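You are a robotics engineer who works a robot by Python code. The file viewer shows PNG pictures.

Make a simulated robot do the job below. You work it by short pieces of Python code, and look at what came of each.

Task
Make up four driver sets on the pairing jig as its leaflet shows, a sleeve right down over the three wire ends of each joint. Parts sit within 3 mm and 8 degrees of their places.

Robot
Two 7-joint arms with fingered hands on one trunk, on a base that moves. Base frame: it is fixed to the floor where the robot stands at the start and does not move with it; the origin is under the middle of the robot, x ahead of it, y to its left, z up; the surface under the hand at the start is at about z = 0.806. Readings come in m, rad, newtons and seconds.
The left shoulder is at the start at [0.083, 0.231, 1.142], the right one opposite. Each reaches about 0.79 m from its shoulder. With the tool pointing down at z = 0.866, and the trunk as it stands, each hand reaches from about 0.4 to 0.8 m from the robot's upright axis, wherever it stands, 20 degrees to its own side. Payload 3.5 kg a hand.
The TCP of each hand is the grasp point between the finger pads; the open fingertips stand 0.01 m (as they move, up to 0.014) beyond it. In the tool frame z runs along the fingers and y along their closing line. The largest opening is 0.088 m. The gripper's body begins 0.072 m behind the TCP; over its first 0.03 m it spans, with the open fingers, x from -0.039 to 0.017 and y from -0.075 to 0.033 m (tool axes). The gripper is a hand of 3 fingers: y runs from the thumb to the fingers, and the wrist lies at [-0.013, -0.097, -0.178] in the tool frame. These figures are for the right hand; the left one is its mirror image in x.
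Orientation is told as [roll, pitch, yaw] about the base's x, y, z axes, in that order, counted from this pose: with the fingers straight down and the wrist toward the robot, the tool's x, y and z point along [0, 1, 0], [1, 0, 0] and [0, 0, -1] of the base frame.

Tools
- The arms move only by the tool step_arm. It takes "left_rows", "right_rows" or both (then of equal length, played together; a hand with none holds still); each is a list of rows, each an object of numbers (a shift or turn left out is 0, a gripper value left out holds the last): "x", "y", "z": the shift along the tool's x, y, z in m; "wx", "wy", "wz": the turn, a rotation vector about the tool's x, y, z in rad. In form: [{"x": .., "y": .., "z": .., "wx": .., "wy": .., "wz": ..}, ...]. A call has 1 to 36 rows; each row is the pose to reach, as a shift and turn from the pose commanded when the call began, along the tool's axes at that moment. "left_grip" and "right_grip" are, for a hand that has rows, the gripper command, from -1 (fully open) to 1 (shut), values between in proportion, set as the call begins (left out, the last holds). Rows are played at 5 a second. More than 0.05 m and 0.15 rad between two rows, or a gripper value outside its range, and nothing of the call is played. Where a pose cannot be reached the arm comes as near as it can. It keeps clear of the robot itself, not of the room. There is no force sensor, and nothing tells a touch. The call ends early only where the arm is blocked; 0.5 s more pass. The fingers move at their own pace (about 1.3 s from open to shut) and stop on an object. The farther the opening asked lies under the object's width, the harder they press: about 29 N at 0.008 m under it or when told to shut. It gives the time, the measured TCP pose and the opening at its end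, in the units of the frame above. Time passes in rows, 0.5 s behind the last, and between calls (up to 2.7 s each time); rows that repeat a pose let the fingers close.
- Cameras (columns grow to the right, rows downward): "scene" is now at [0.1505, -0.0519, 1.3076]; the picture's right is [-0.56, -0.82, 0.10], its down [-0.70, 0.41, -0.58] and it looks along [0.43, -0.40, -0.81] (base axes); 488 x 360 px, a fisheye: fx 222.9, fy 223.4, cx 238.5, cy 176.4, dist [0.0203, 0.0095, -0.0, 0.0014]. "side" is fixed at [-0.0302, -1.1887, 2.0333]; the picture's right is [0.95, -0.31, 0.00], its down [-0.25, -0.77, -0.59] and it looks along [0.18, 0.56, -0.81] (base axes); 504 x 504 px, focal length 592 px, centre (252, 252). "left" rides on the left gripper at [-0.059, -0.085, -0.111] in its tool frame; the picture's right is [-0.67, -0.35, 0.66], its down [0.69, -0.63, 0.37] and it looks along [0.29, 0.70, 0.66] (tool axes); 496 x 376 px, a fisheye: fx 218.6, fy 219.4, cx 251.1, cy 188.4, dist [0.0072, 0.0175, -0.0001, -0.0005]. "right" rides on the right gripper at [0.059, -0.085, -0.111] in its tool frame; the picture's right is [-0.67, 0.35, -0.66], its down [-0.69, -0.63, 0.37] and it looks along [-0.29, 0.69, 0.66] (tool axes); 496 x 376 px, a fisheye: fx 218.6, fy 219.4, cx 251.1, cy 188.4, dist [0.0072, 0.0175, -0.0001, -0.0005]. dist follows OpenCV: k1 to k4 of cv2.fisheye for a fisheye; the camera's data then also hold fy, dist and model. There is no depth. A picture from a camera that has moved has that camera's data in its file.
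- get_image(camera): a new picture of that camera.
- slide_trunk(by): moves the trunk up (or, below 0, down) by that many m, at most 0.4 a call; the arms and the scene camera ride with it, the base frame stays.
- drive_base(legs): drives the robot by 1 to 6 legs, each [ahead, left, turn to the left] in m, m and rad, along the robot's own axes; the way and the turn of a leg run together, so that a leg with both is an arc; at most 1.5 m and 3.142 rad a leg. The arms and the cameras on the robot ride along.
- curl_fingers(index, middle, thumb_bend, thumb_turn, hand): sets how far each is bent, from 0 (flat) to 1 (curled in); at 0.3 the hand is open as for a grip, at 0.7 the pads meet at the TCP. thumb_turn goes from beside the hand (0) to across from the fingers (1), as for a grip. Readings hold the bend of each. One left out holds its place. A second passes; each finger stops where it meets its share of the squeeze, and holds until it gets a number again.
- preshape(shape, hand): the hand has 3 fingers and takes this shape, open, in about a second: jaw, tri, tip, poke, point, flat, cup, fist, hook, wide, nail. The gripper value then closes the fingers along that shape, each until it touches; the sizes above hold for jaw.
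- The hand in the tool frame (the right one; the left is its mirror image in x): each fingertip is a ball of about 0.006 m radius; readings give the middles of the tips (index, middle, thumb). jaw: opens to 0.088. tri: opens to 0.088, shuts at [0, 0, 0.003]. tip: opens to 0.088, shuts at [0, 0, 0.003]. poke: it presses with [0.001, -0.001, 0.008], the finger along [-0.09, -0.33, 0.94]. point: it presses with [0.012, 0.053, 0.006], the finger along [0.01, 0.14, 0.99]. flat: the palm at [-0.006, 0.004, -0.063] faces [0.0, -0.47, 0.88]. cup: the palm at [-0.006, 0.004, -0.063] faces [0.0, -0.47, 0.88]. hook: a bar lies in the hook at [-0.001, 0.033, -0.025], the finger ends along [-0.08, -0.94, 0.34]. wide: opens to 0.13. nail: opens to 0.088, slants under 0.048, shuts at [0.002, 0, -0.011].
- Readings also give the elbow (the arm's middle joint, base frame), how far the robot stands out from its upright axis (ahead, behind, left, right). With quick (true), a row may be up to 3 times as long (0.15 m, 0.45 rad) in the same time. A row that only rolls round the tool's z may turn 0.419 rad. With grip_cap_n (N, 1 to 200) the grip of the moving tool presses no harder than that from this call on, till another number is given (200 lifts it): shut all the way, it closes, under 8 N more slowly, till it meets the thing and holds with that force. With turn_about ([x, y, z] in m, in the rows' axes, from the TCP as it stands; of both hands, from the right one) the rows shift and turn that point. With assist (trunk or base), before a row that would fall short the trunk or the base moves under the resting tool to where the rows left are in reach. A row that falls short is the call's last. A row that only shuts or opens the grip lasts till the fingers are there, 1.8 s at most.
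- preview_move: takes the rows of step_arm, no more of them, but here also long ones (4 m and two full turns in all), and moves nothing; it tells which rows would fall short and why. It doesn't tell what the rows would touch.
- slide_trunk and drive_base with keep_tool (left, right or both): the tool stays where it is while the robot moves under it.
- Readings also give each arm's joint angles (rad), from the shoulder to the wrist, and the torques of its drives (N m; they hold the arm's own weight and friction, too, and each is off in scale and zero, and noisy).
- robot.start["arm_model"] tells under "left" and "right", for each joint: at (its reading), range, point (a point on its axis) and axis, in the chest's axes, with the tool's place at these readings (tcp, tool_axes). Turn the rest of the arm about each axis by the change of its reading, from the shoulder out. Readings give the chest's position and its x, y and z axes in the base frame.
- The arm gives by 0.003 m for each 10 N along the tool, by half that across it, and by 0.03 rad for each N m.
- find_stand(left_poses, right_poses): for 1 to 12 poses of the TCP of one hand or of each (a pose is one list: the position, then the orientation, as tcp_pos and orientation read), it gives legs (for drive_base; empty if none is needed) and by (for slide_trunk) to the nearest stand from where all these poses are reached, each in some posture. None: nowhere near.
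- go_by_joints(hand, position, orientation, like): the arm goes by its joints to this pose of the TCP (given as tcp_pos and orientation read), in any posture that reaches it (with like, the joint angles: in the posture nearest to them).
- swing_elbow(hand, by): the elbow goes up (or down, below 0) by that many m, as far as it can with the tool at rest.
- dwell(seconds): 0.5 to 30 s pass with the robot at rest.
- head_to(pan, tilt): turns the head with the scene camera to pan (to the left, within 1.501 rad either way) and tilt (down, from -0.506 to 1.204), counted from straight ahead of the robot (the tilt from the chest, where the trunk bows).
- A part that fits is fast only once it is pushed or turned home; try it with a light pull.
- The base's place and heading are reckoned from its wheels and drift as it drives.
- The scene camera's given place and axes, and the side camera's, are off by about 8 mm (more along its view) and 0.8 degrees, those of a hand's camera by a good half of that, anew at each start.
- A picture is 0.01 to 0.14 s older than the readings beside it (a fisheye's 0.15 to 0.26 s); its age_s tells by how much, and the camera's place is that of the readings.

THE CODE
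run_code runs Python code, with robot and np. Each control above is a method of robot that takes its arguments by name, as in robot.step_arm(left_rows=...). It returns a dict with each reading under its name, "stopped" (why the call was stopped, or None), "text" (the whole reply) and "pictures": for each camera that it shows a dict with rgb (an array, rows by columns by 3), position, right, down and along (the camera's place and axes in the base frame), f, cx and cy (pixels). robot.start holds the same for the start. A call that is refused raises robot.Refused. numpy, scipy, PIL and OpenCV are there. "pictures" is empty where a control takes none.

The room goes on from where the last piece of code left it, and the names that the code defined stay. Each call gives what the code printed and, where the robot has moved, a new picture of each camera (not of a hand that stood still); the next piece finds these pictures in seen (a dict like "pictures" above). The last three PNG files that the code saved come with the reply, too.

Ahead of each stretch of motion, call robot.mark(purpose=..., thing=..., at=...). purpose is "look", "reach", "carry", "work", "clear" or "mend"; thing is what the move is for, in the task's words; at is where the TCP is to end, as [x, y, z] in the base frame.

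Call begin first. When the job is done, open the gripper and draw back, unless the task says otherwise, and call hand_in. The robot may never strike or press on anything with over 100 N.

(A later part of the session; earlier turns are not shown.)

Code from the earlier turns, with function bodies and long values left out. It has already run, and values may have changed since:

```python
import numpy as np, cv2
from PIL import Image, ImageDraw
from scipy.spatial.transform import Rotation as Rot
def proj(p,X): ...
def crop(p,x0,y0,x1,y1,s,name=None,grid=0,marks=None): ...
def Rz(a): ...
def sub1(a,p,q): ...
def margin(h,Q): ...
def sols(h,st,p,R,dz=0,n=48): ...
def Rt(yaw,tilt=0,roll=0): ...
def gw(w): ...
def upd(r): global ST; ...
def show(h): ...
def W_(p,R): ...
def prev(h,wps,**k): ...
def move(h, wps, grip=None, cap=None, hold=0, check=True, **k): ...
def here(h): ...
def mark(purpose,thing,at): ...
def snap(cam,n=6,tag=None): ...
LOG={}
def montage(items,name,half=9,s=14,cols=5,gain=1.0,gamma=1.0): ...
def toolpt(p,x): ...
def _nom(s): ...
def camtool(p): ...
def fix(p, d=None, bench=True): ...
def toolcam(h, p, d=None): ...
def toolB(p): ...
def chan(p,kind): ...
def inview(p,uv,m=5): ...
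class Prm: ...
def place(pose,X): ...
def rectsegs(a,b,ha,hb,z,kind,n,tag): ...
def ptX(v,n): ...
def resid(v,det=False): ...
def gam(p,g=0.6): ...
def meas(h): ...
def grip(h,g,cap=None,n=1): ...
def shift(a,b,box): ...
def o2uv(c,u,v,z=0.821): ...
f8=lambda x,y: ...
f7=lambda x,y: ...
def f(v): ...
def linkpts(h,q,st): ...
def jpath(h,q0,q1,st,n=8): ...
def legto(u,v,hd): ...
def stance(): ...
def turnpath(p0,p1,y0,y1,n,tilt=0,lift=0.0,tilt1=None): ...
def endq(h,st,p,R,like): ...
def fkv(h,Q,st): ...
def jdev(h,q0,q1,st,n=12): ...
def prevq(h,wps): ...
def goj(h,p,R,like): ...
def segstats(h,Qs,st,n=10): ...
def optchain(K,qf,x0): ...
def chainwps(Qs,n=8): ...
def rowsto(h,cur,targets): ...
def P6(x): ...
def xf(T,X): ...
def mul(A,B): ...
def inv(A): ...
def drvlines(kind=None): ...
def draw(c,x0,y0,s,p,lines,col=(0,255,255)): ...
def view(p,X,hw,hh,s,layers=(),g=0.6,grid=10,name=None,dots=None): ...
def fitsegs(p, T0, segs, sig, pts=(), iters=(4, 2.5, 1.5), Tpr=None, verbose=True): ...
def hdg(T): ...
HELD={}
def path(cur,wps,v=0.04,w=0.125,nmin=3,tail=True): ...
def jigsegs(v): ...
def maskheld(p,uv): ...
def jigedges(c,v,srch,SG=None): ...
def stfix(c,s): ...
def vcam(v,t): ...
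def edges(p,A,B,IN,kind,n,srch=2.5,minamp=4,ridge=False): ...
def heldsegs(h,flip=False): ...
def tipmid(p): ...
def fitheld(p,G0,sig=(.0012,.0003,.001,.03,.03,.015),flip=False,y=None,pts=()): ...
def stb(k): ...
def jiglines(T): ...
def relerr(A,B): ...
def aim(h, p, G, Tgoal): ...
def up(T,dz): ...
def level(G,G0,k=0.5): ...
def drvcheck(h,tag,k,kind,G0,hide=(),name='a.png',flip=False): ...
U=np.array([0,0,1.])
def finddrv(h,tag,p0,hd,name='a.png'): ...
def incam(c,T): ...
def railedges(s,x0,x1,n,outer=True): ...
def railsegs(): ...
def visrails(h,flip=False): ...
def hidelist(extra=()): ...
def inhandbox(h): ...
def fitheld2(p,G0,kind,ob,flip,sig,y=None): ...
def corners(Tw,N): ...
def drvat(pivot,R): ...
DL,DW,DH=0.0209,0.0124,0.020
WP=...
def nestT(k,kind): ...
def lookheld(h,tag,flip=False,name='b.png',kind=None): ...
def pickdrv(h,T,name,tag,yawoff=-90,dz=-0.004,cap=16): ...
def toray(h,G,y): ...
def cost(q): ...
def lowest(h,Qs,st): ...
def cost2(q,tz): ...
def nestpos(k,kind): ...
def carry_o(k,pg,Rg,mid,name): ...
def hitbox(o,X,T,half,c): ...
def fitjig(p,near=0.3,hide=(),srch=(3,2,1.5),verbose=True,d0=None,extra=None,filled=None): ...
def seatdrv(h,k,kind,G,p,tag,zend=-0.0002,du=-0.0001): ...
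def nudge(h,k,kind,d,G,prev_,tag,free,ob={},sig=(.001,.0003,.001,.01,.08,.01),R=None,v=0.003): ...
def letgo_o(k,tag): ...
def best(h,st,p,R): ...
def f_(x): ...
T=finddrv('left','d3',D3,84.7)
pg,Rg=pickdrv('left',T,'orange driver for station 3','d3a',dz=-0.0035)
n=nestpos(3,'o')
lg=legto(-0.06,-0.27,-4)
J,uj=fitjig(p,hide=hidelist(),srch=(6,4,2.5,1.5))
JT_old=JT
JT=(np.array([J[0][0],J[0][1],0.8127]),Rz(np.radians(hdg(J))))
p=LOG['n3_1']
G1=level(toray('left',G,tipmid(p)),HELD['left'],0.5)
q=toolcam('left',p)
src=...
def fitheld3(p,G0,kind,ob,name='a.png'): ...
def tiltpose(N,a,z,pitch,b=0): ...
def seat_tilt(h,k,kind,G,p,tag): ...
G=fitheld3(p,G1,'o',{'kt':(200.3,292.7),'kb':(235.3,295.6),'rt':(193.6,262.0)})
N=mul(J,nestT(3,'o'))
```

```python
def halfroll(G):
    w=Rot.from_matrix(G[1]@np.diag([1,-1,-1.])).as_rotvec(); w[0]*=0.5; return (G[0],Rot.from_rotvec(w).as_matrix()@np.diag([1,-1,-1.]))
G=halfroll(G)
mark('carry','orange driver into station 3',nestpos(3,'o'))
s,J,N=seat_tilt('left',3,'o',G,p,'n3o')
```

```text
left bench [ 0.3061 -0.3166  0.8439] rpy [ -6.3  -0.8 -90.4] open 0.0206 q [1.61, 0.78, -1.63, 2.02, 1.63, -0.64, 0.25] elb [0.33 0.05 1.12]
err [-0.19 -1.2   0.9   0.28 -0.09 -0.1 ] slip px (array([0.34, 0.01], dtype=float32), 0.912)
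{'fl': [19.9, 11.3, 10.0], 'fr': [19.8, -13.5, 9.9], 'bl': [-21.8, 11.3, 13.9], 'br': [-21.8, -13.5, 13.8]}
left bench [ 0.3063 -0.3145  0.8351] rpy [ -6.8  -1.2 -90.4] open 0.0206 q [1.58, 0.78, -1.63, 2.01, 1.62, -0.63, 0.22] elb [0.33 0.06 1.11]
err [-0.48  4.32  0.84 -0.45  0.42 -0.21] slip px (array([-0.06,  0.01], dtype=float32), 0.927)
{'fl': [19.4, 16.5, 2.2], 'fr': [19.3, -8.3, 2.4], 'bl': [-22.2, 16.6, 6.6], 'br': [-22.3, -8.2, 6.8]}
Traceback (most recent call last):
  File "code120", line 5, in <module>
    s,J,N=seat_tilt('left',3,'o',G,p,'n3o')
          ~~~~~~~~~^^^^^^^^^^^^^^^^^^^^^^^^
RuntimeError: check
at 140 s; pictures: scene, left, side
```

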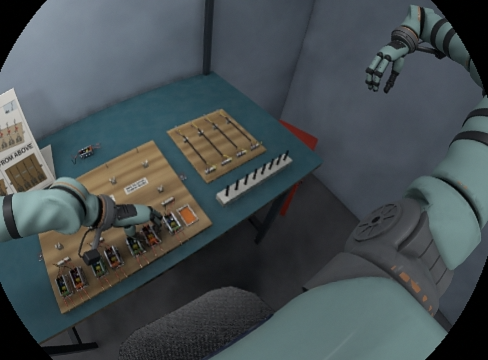

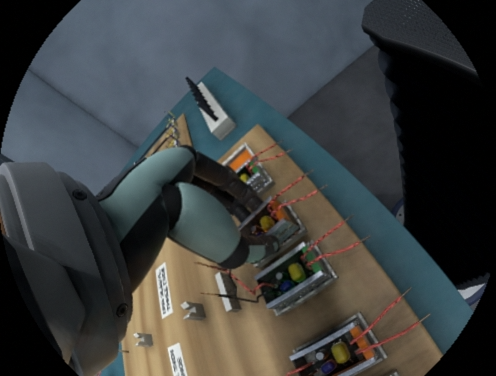

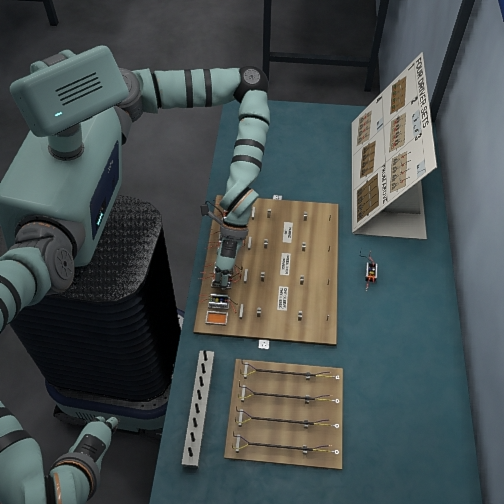

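```python
q=LOG['n3ob1']; q0=LOG['n3ob0']
J0,u0_=fitjig(q0,hide=hidelist([(3,'o')]))
J1,u1_=fitjig(q,hide=hidelist([(3,'o')]))
J2,u2_=fitjig(q,hide=hidelist([(3,'o')]),srch=(6,4,2.5,1.5))
print(J0[0],J1[0],J2[0])
N=mul(J2,nestT(3,'o'))
view(fix(q),N[0]+[0.012,0.03,-0.005],110,110,5,[(jiglines(J1),(255,0,0)),(jiglines(J2),(0,255,255))],name='a.png',dots=u2_)
view(fix(q0),N[0]+[0.012,0.03,-0.005],110,110,5,[(jiglines(J0),(0,255,255))],name='b.png',dots=u0_)
corners(mul(toolB(q),G),N); print(np.round(np.array(q['st']['left_joint torques'])-q0['st']['left_joint torques'],1))
```

```text
jig n 161 mad 0.24 d [-0.81  2.9  -0.86 -0.14 -0.14 -0.12] sd [0.05 0.07 0.17 0.1  0.07 0.03]
jig n 134 mad 0.25 d [-0.21 -0.34 -2.22  0.26 -0.13 -0.07] sd [0.05 0.14 0.2  0.11 0.08 0.03]
jig n 154 mad 0.26 d [-0.33  3.45 -1.6  -0.21 -0.01 -0.11] sd [0.05 0.08 0.16 0.1  0.07 0.03]
[ 0.45777074 -0.24367376  0.81204756] [ 0.45830485 -0.24678621  0.81112516] [ 0.45822766 -0.24309267  0.81086747]
{'fl': [19.4, 12.7, 1.7], 'fr': [19.4, -12.1, 1.7], 'bl': [-22.1, 12.8, 6.0], 'br': [-22.2, -12.0, 6.0]}
[-0.2  0.1 -0.2 -0.1 -0.1 -0.1 -0. ]
at 140 s; pictures: a.png, b.png
```

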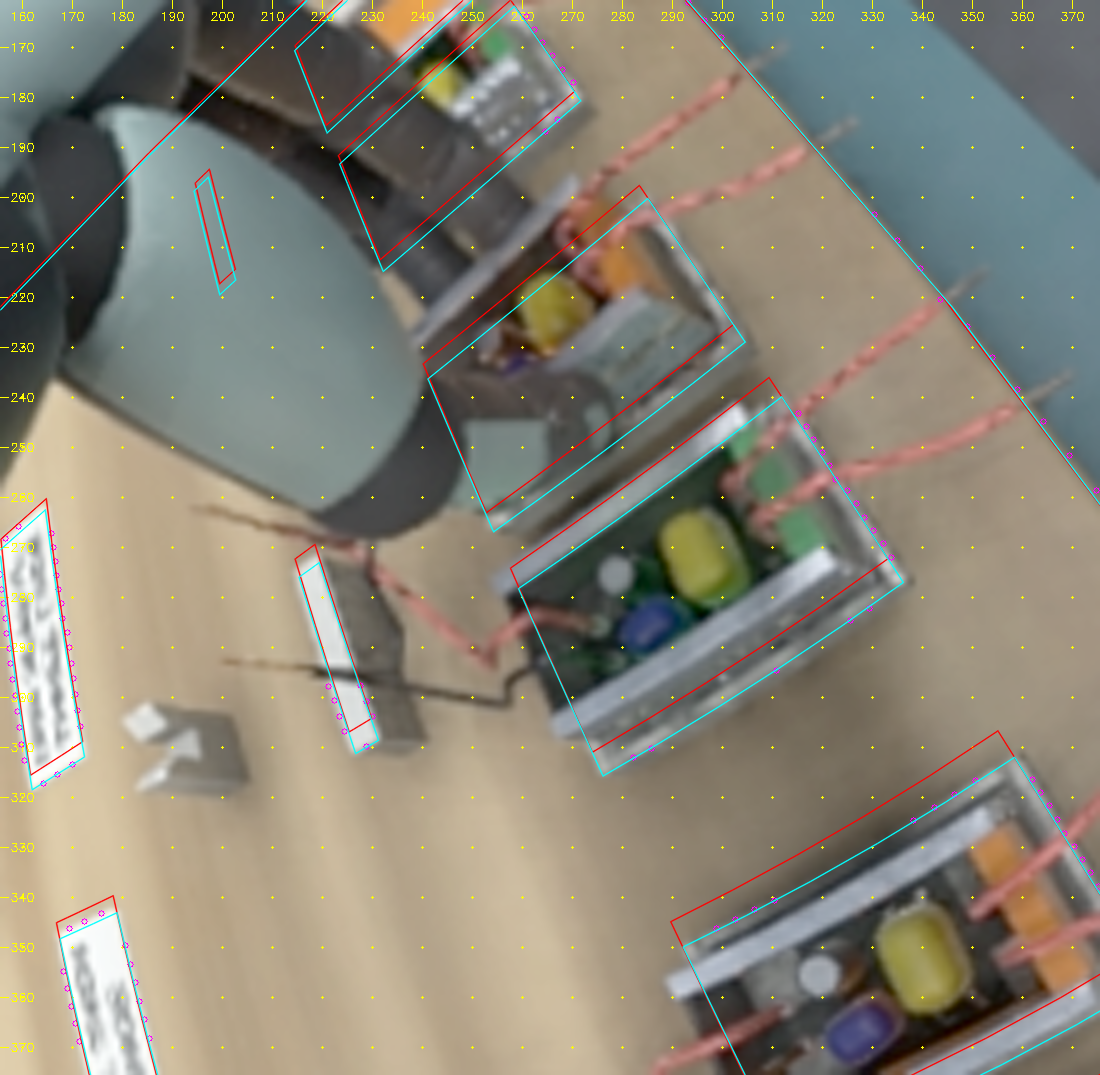

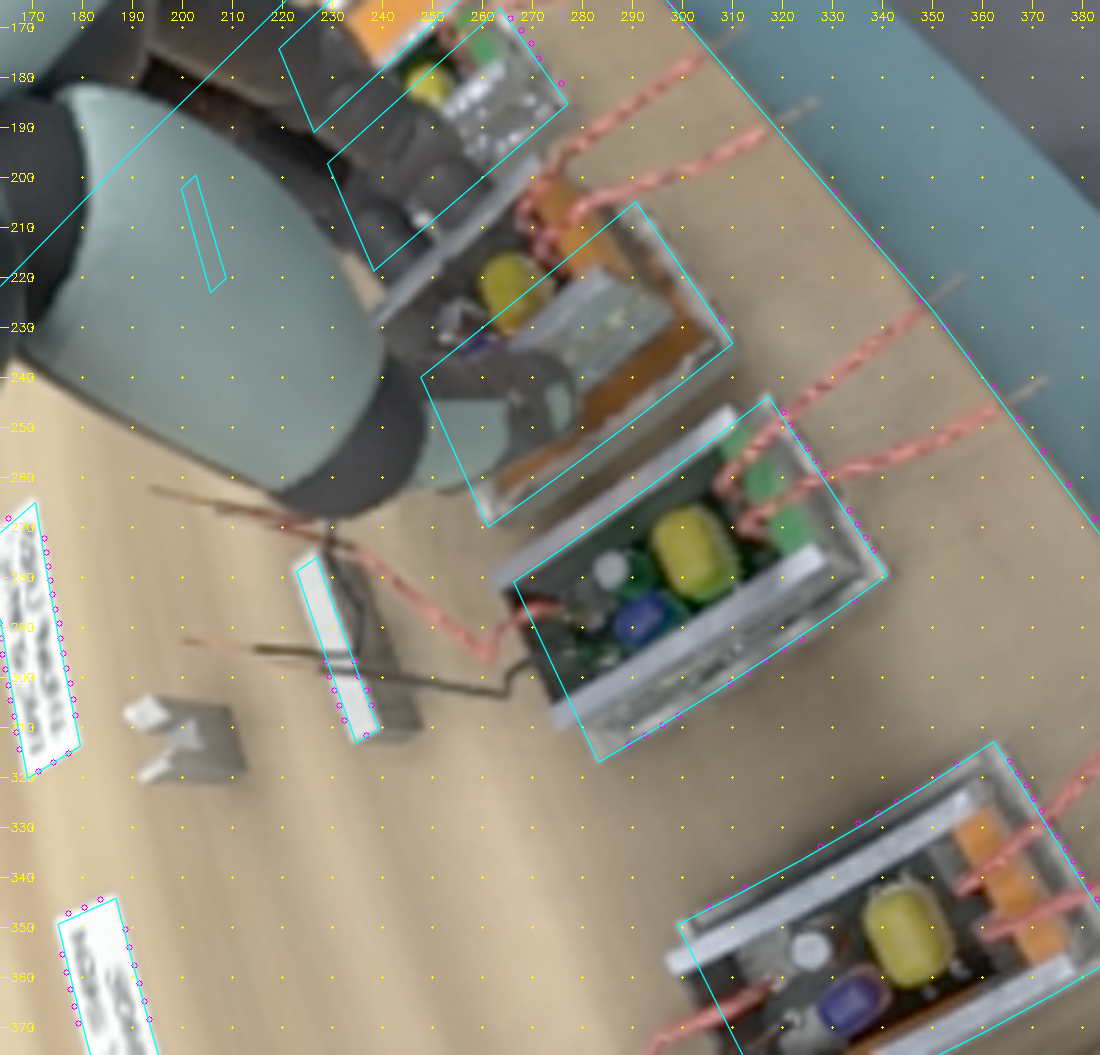

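```python
JT=(np.array([0.4580,-0.2440,0.8120]),Rz(np.radians(0.52)))
_fitjig=fitjig
def fitjig(p,**k):
    k.setdefault('srch',(5,3.5,2.2,1.5)); return _fitjig(p,**k)
h='left';k=3;kind='o';tag='n3o'
wps=[aim(h,q,G,tiltpose(N,*x)) for x in [(0.0008,0.0016,5.5),(0.0008,0.0012,2.5),(0.0003,-0.0002,0.3)]]
move(h,wps,v=0.002,w=0.035)
s=snap(h,12,tag+'c'); s['held']=True; J,uj=fitjig(s,hide=hidelist([(k,kind)])); N=mul(J,nestT(k,kind)); print('down',relerr(mul(toolB(s),G),N),'slip px',shift(q['rgb'],s['rgb'],inhandbox(h)),'dtorque',np.round(np.array(s['st'][h+'_joint torques'])-q['st'][h+'_joint torques'],1))
G2,uv=fitheld2(s,G,kind,{},False,(.001,.0003,.001,.01,.08,.01)); corners(mul(toolB(s),G2),N)
view(fix(s),N[0]+[0.012,0.012,-0.005],68,65,7,[([xf(N,l) for l in drvlines(kind)],(0,255,255))],name='b.png')
```

```text
left bench [ 0.3062 -0.3152  0.8305] rpy [ -1.1  -1.  -90.1] open 0.0207 q [1.57, 0.77, -1.63, 2.06, 1.37, -0.66, 0.42] elb [0.33 0.06 1.11]
jig n 178 mad 0.18 d [-0.07  0.9  -0.25 -0.01  0.02 -0.03] sd [0.05 0.06 0.14 0.08 0.05 0.03]
down [ 0.68 -0.24 -1.31 -0.14  0.11  0.34] slip px (array([ 0.26, -0.22], dtype=float32), 0.95) dtorque [-0.  -0.4 -0.2 -0.3 -0.2 -0.1 -0.1]
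fit n 18 rms/sig 0.65 d(mm,deg) [-0.26  0.21 -0.08  1.53 -0.15 -0.32] sd [0.33 0.31 0.42 0.77 1.11 0.57]
{'fl': [21.1, 13.1, -1.0], 'fr': [21.4, -11.7, -1.6], 'bl': [-20.7, 12.6, -0.8], 'br': [-20.4, -12.2, -1.4]}
at 142 s; pictures: scene, left, side, b.png
```

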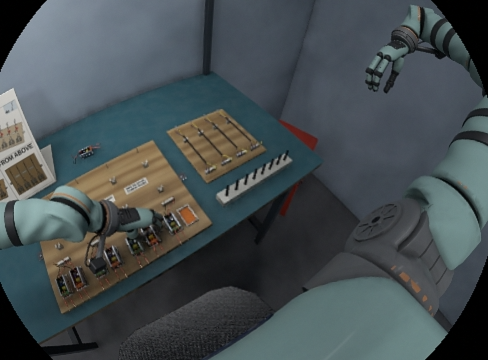

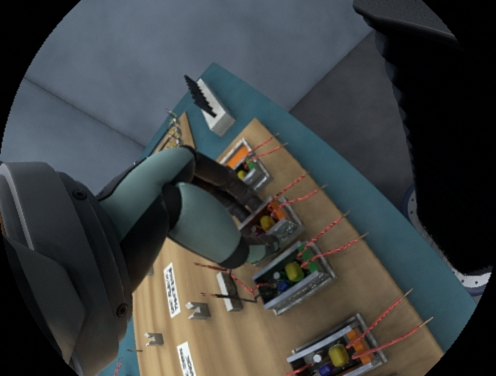

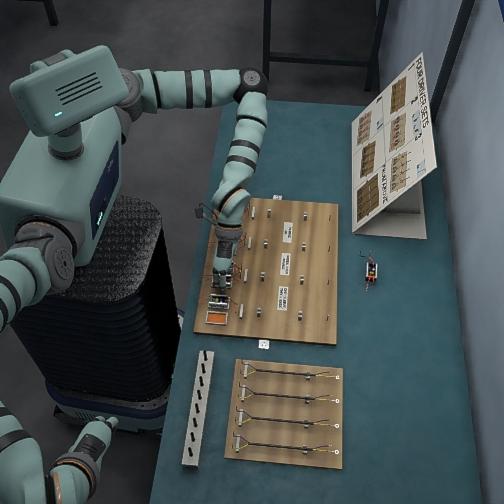

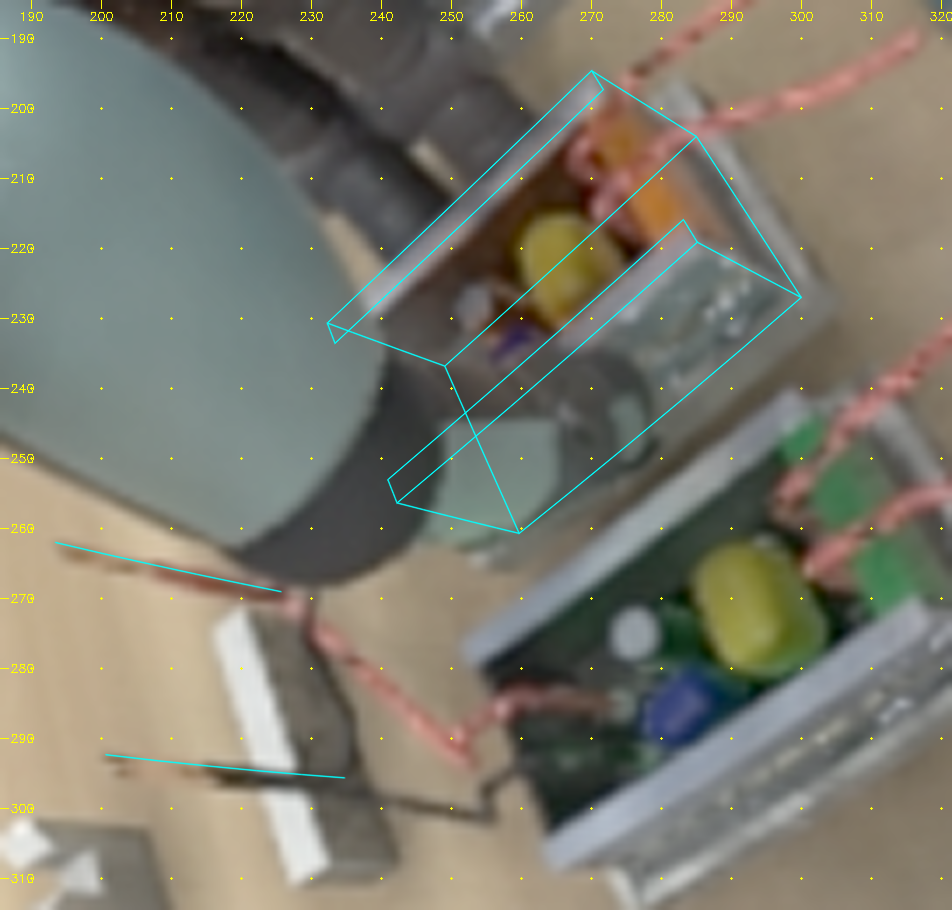

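```python
q,J=letgo_o(3,'n3of')
SH=mul(JT,inv(JT_old)); D8=xf(SH,(0.666,-0.255,0.8227)); D8[2]=0.8225; print(D8)
p0,_=here('left')
wps=[(p0+[0.015,0.005,0.04],Rt(-84)),(np.array([0.49,-0.27,0.925]),Rt(-42)),(D8+[0,0,0.062],Rt(-3.7))]
print(prevq('left',wps)); print(prevq('left',wps+[(D8+[0,0,-0.004],Rt(-3.7))]))
```

```text
left bench [ 0.3064 -0.3154  0.8302] rpy [ -1.1  -1.  -90.1] open 0.0282 q [1.57, 0.77, -1.63, 2.06, 1.37, -0.66, 0.42] elb [0.33 0.05 1.11]
[[-0.0048, 0.0202, 0.0029], [0.0103, 0.0198, 0.0032], [-0.0002, -0.0205, 0.0016]]
left bench [ 0.3067 -0.3168  0.8587] rpy [  0.   -0.1 -90. ] open 0.0285 q [1.64, 0.79, -1.61, 2.11, 1.42, -0.71, 0.47] elb [0.33 0.05 1.13]
[ 0.66649243 -0.24511753  0.8225    ]
(15, 15, 'every row is in reach')
(17, 17, 'every row is in reach')
at 144 s; pictures: scene, left, side, b.png
```

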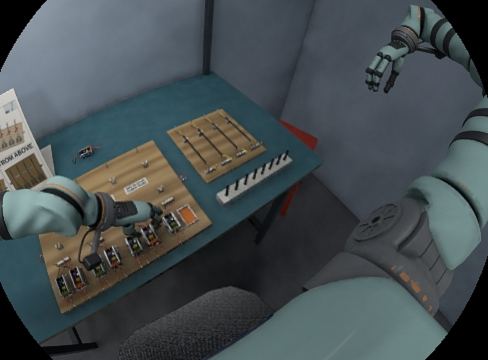

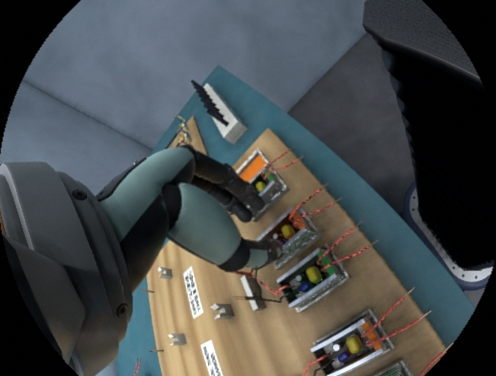

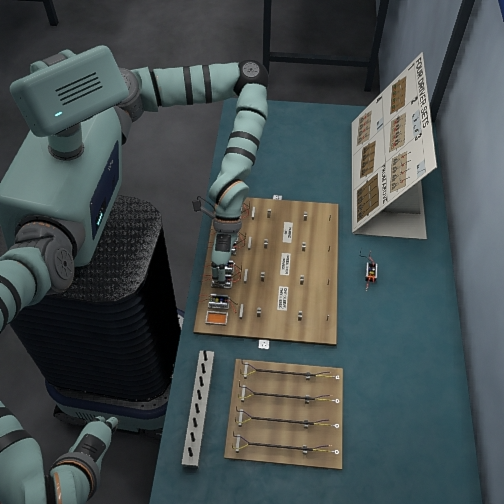

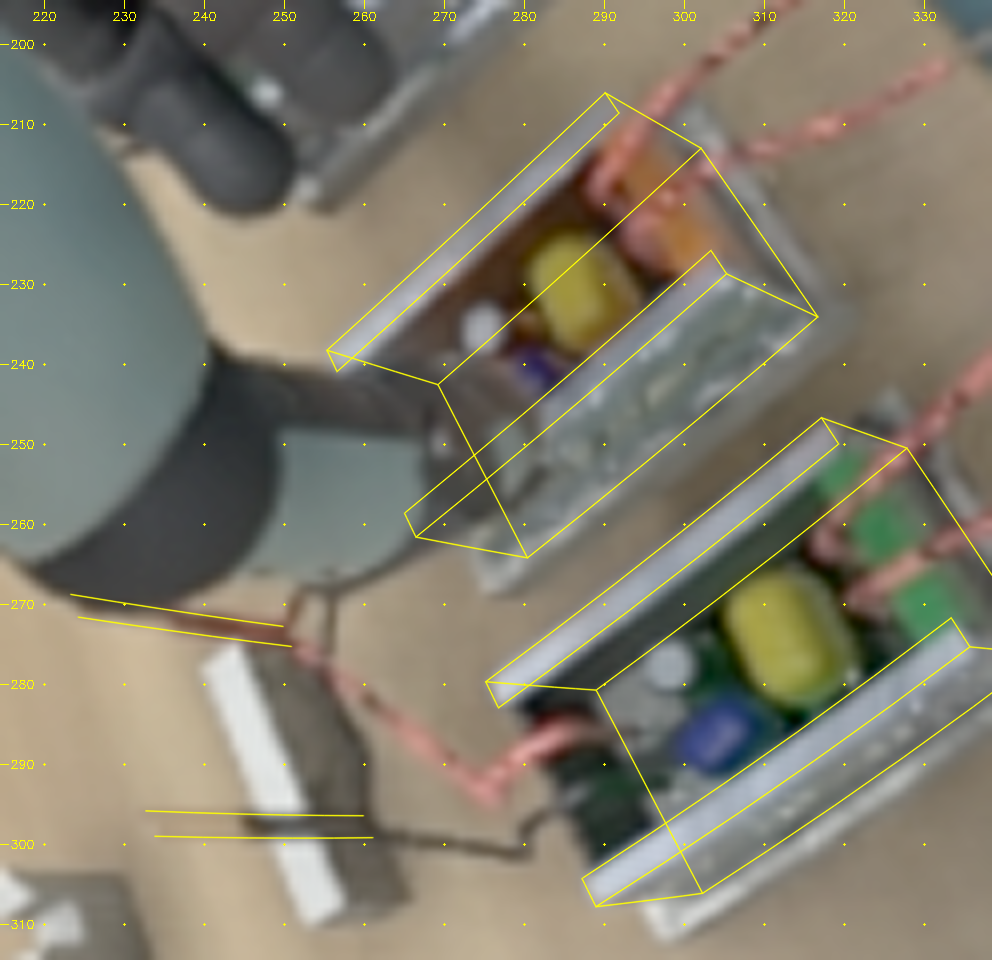

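```python
mark('reach','orange driver for station 4',D8+[0,0,0.062])
move('left',wps,grip=gw(0.044),w=0.14)
T=finddrv('left','d8',D8,86.3)
```

```text
left bench [ 0.666  -0.2462  0.8856] rpy [-0.2 -0.2 -3.7] open 0.0427 q [1.72, 0.46, -1.62, 0.84, 1.56, -1.02, 1.24] elb [ 0.35 -0.05  1.13]
fit n 44 rms/sig 0.55 d(mm,deg) [ 1.97 -0.08 -0.3   0.    0.    0.11] sd [0.35 0.27 0.65 0.01 0.01 0.41]
[ 0.6685 -0.2452  0.8224] 86.4
at 148 s; pictures: scene, left, side, a.png
```

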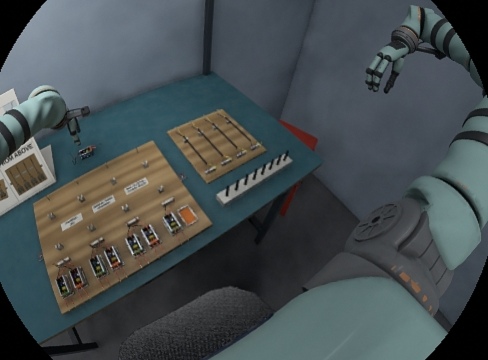

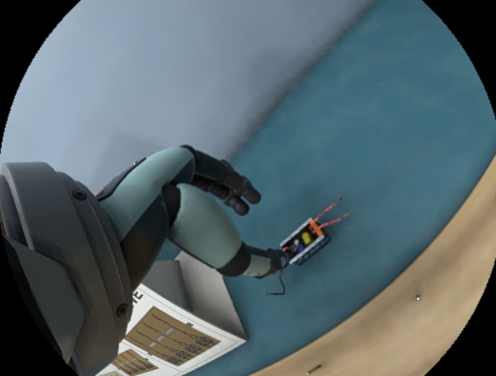

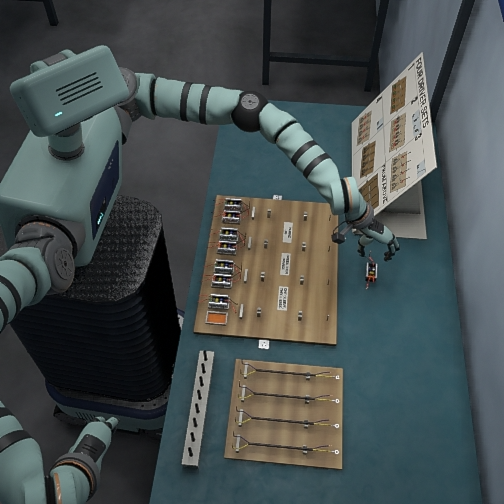

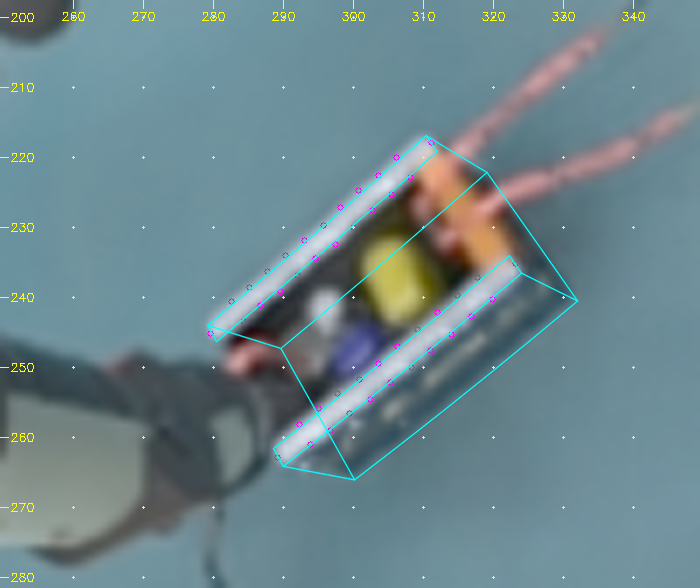

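```python
snap('scene',16,'sc_clear'); snap('side',16,'sd_clear')
pg,Rg=pickdrv('left',T,'orange driver for station 4','d8a',dz=-0.0040)
n=nestpos(4,'o'); mark('carry','orange driver to station 4',n)
move('left',[(pg+0.04*U,Rg),(np.array([0.60,-0.27,0.905]),Rt(-20)),(np.array([0.42,-0.38,0.915]),Rt(-68)),(n+[0.01,0.003,0.075],Rt(-89)),(n+[-0.001,-0.001,0.05],Rt(-90))],w=0.14)
G=lookheld('left','n8a',kind='o'); p=LOG['n8a']
G1=level(toray('left',G,tipmid(p)),HELD['left'],0.5)
q=toolcam('left',p)
view(q,xf(G1,(0.0441,0.02,0.008)),40,34,12,[([xf(G1,l) for l in drvlines('o')],(0,255,255))],name='a.png',grid=5)
print({k:proj(q,xf(G1,v)).round(1) for k,v in WP['o'].items()})
```

```text
left bench [ 0.6684 -0.2424  0.8185] rpy [ 0.1  0.3 -3.7] open 0.0427 q [1.6, 0.33, -1.61, 0.64, 1.5, -0.91, 1.13] elb [ 0.34 -0.07  1.08]
fit n 32 rms/sig 0.54 d(mm,deg) [ 1.97  3.05 -4.19  0.    0.    0.5 ] sd [0.55 0.23 0.69 0.01 0.01 0.44]
in tool before closing [0.0003 0.002  0.0003] [-0.001   0.     -0.0022]
left bench [ 0.6684 -0.2425  0.8186] rpy [ 0.1  0.3 -3.7] open 0.0204 q [1.61, 0.33, -1.61, 0.64, 1.5, -0.91, 1.13] elb [ 0.34 -0.07  1.08]
[[-0.0061, 0.0144, 0.0024], [0.0087, 0.0162, 0.0026], [0.0, -0.0168, 0.0019]]
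left bench [ 0.308  -0.4194  0.8789] rpy [  0.    0.  -89.9] open 0.0186 q [1.73, 0.48, -1.53, 1.84, 1.53, -0.8, 0.54] elb [ 0.35 -0.05  1.13]
fit n 32 rms/sig 1.20 d(mm,deg) [-0.71 -0.61 -0.5   2.28 -0.78 -1.91] sd [0.24 0.47 0.61 0.6  0.71 0.62]
G [-0.0017 -0.0016 -0.0027] tips mid -0.001
{'kb': array([240.5, 296.3]), 'kt': array([205.8, 293.7]), 'rb': array([230.5, 269.7]), 'rt': array([197.6, 263.4])}
at 155 s; pictures: scene, left, side, b.png, a.png
```

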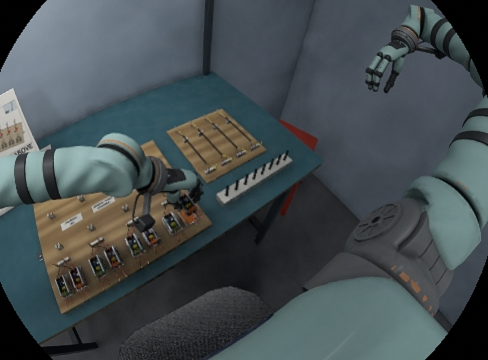

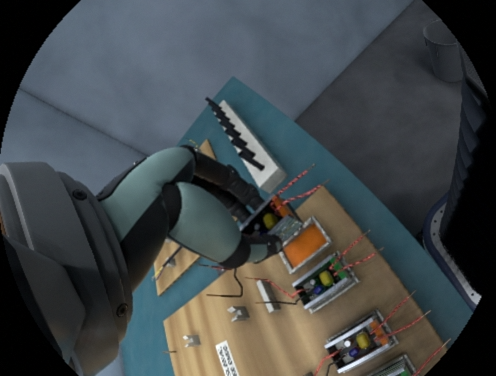

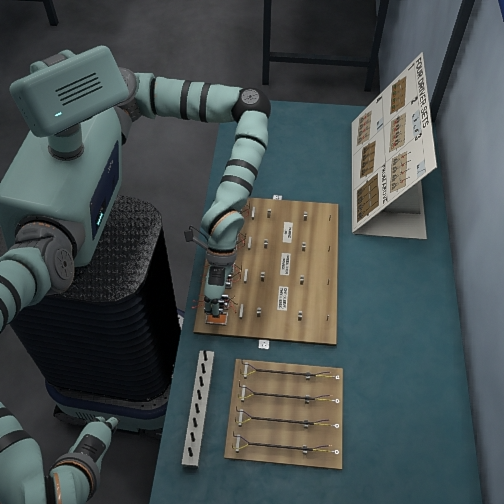

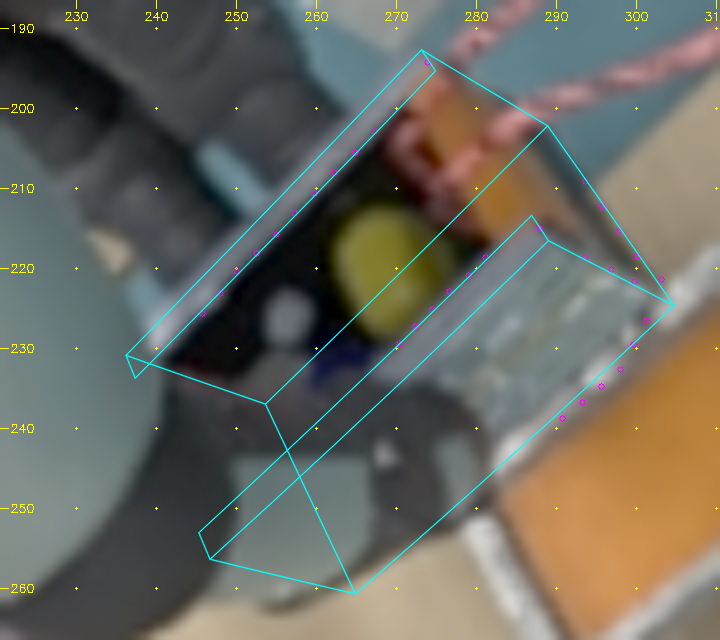

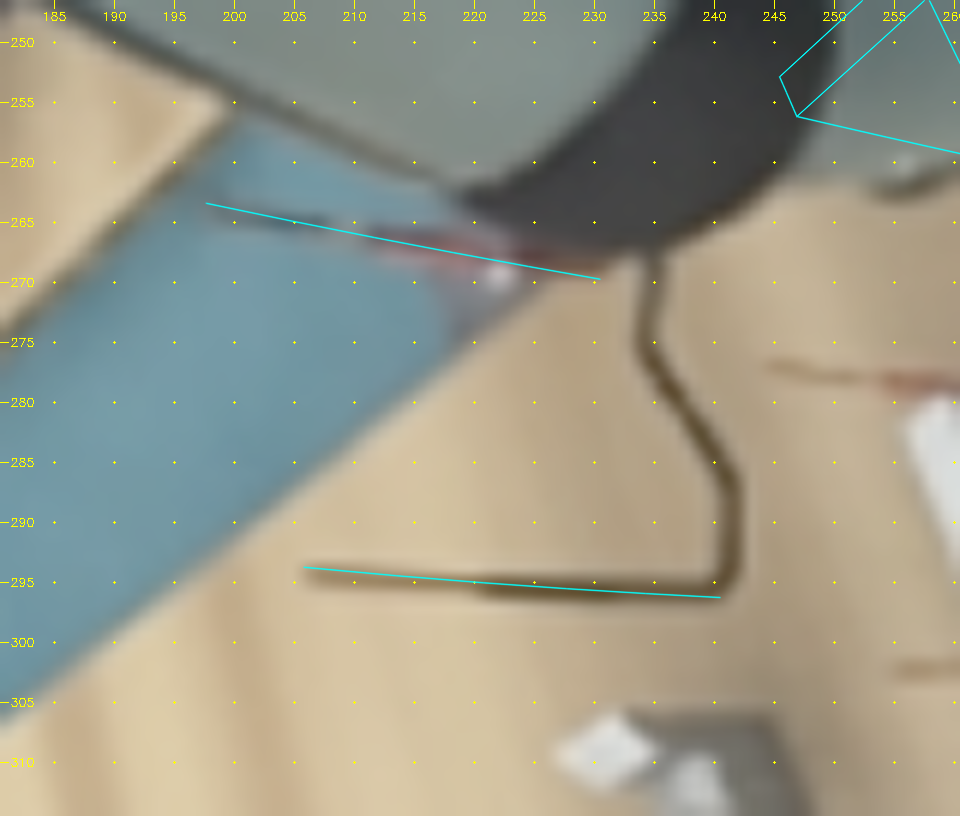

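```python
G,uv=fitheld2(p,G1,'o',{'kt':(206,294.5),'kb':(241,296),'rt':(198,264.3)},False,(.001,.0003,.001,.015,.04,.025))
print(G[0].round(4),np.degrees(Rot.from_matrix(G[1]@np.diag([1,-1,-1.])).as_rotvec()).round(2))
view(q,xf(G,(0.015,0.008,0.0)),68,62,8,[([xf(G,l) for l in drvlines('o')],(0,255,255))],name='a.png',dots=uv)
J,uj=fitjig(p,hide=hidelist()); view(fix(p),n+[0.03,0.03,0],110,100,5,[(jiglines(J),(0,255,255))],name='b.png',dots=uj)
```

```text
fit n 24 rms/sig 0.44 d(mm,deg) [ 0.03 -0.11 -0.12 -0.05 -0.81 -0.08] sd [0.27 0.23 0.3  0.35 0.73 0.55]
[-0.0013 -0.0011 -0.0021] [ 1.11 -1.2  -1.98]
jig n 133 mad 0.20 d [ 0.8   0.47 -0.48  0.1   0.08  0.  ] sd [0.09 0.11 0.3  0.14 0.08 0.04]
at 155 s; pictures: a.png, b.png
```

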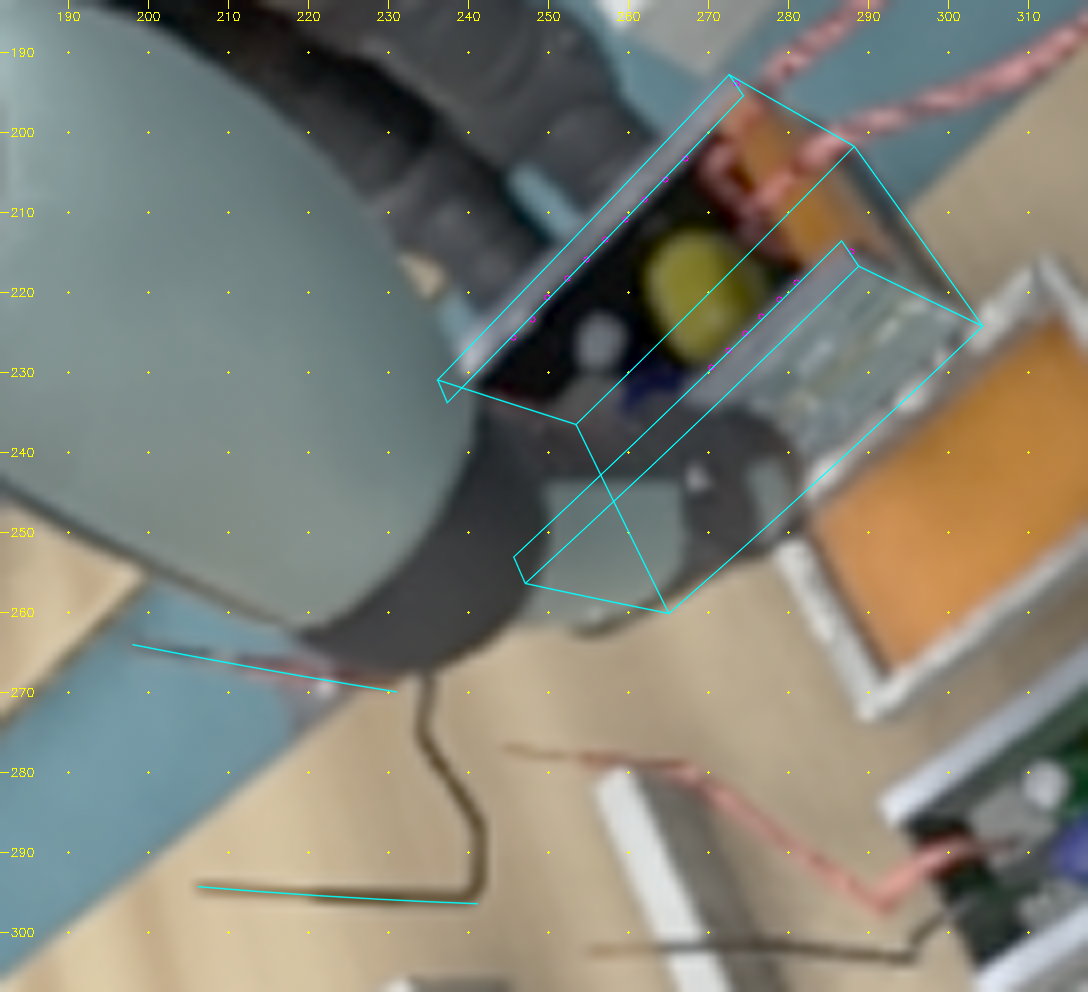

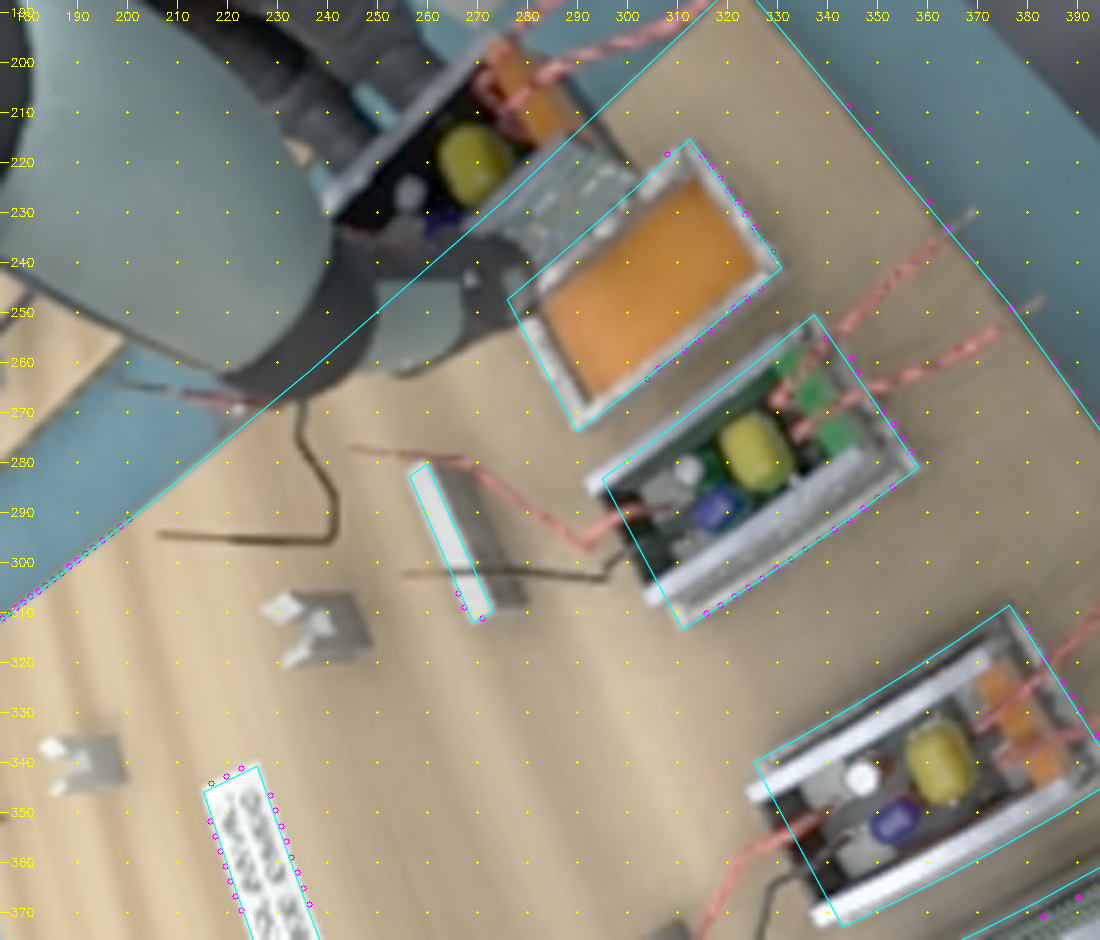

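```python
G=halfroll(G)
mark('carry','orange driver into station 4',nestpos(4,'o'))
s,J,N=seat_tilt('left',4,'o',G,p,'n8o')
```

```text
left bench [ 0.3106 -0.4179  0.8416] rpy [ -4.3  -0.6 -91.3] open 0.0186 q [1.62, 0.46, -1.55, 1.74, 1.61, -0.74, 0.34] elb [ 0.34 -0.04  1.1 ]
err [-0.06 -0.75  1.23  0.14  0.2   0.12] slip px (array([0.29, 0.02], dtype=float32), 0.96)
{'fl': [19.9, 11.7, 10.2], 'fr': [19.9, -13.1, 10.1], 'bl': [-21.7, 11.7, 14.3], 'br': [-21.7, -13.1, 14.3]}
left bench [ 0.3133 -0.4181  0.8332] rpy [ -4.3  -0.7 -91.3] open 0.0185 q [1.61, 0.45, -1.55, 1.73, 1.6, -0.73, 0.32] elb [ 0.34 -0.04  1.09]
err [ 1.25 -3.41 -1.21  1.54  0.15  0.45] slip px (array([ 0.4 , -0.02], dtype=float32), 0.941)
{'fl': [20.9, 9.7, 0.6], 'fr': [21.0, -15.1, -0.1], 'bl': [-20.7, 9.4, 4.7], 'br': [-20.6, -15.4, 4.0]}
Traceback (most recent call last):
  File "code127", line 3, in <module>
    s,J,N=seat_tilt('left',4,'o',G,p,'n8o')
          ~~~~~~~~~^^^^^^^^^^^^^^^^^^^^^^^^
RuntimeError: check
at 157 s; pictures: scene, left, side
```

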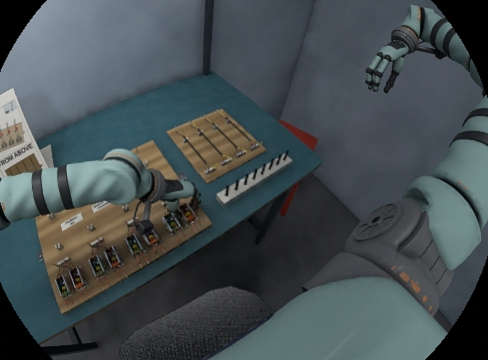

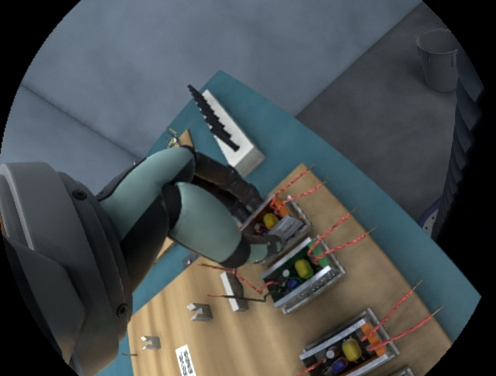

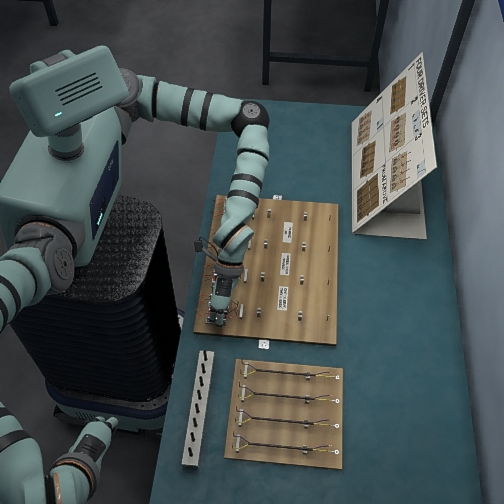

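```python
q=LOG['n8ob1']; q0=LOG['n8ob0']
J0,u0_=fitjig(q0,hide=hidelist([(4,'o')]))
J1,u1_=fitjig(q,hide=hidelist([(4,'o')]))
J2,u2_=fitjig(q,hide=hidelist([(4,'o')]),srch=(2.5,2,1.5))
print(J0[0],J1[0],J2[0])
N=mul(J2,nestT(4,'o'))
view(fix(q),N[0]+[0.012,0.03,-0.005],110,110,5,[(jiglines(J1),(255,0,0)),(jiglines(J2),(0,255,255))],name='a.png',dots=u2_)
view(fix(q0),N[0]+[0.012,0.03,-0.005],110,110,5,[(jiglines(J0),(0,255,255))],name='b.png',dots=u0_)
corners(mul(toolB(q),G),N); print(np.round(np.array(q['st']['left_joint torques'])-q0['st']['left_joint torques'],1))
```

```text
jig n 135 mad 0.18 d [-0.28  0.66 -1.37 -0.05 -0.21  0.05] sd [0.07 0.06 0.23 0.13 0.08 0.05]
jig n 118 mad 0.22 d [ 1.27  2.47  0.13 -1.54 -0.18 -0.14] sd [0.07 0.07 0.22 0.21 0.09 0.05]
jig n 126 mad 0.23 d [ 1.5  -0.51 -1.01 -0.13 -0.15  0.02] sd [0.07 0.06 0.24 0.14 0.08 0.05]
[ 0.4575839  -0.24322308  0.81101872] [ 0.45970847 -0.24195147  0.80793277] [ 0.45943521 -0.24445379  0.81097972]
{'fl': [20.7, 12.6, 1.5], 'fr': [20.8, -12.2, 1.4], 'bl': [-20.9, 12.5, 5.6], 'br': [-20.8, -12.3, 5.5]}
[-0.2 -0.7  0.4 -0.6 -0.   0.  -0.1]
at 157 s; pictures: a.png, b.png
```

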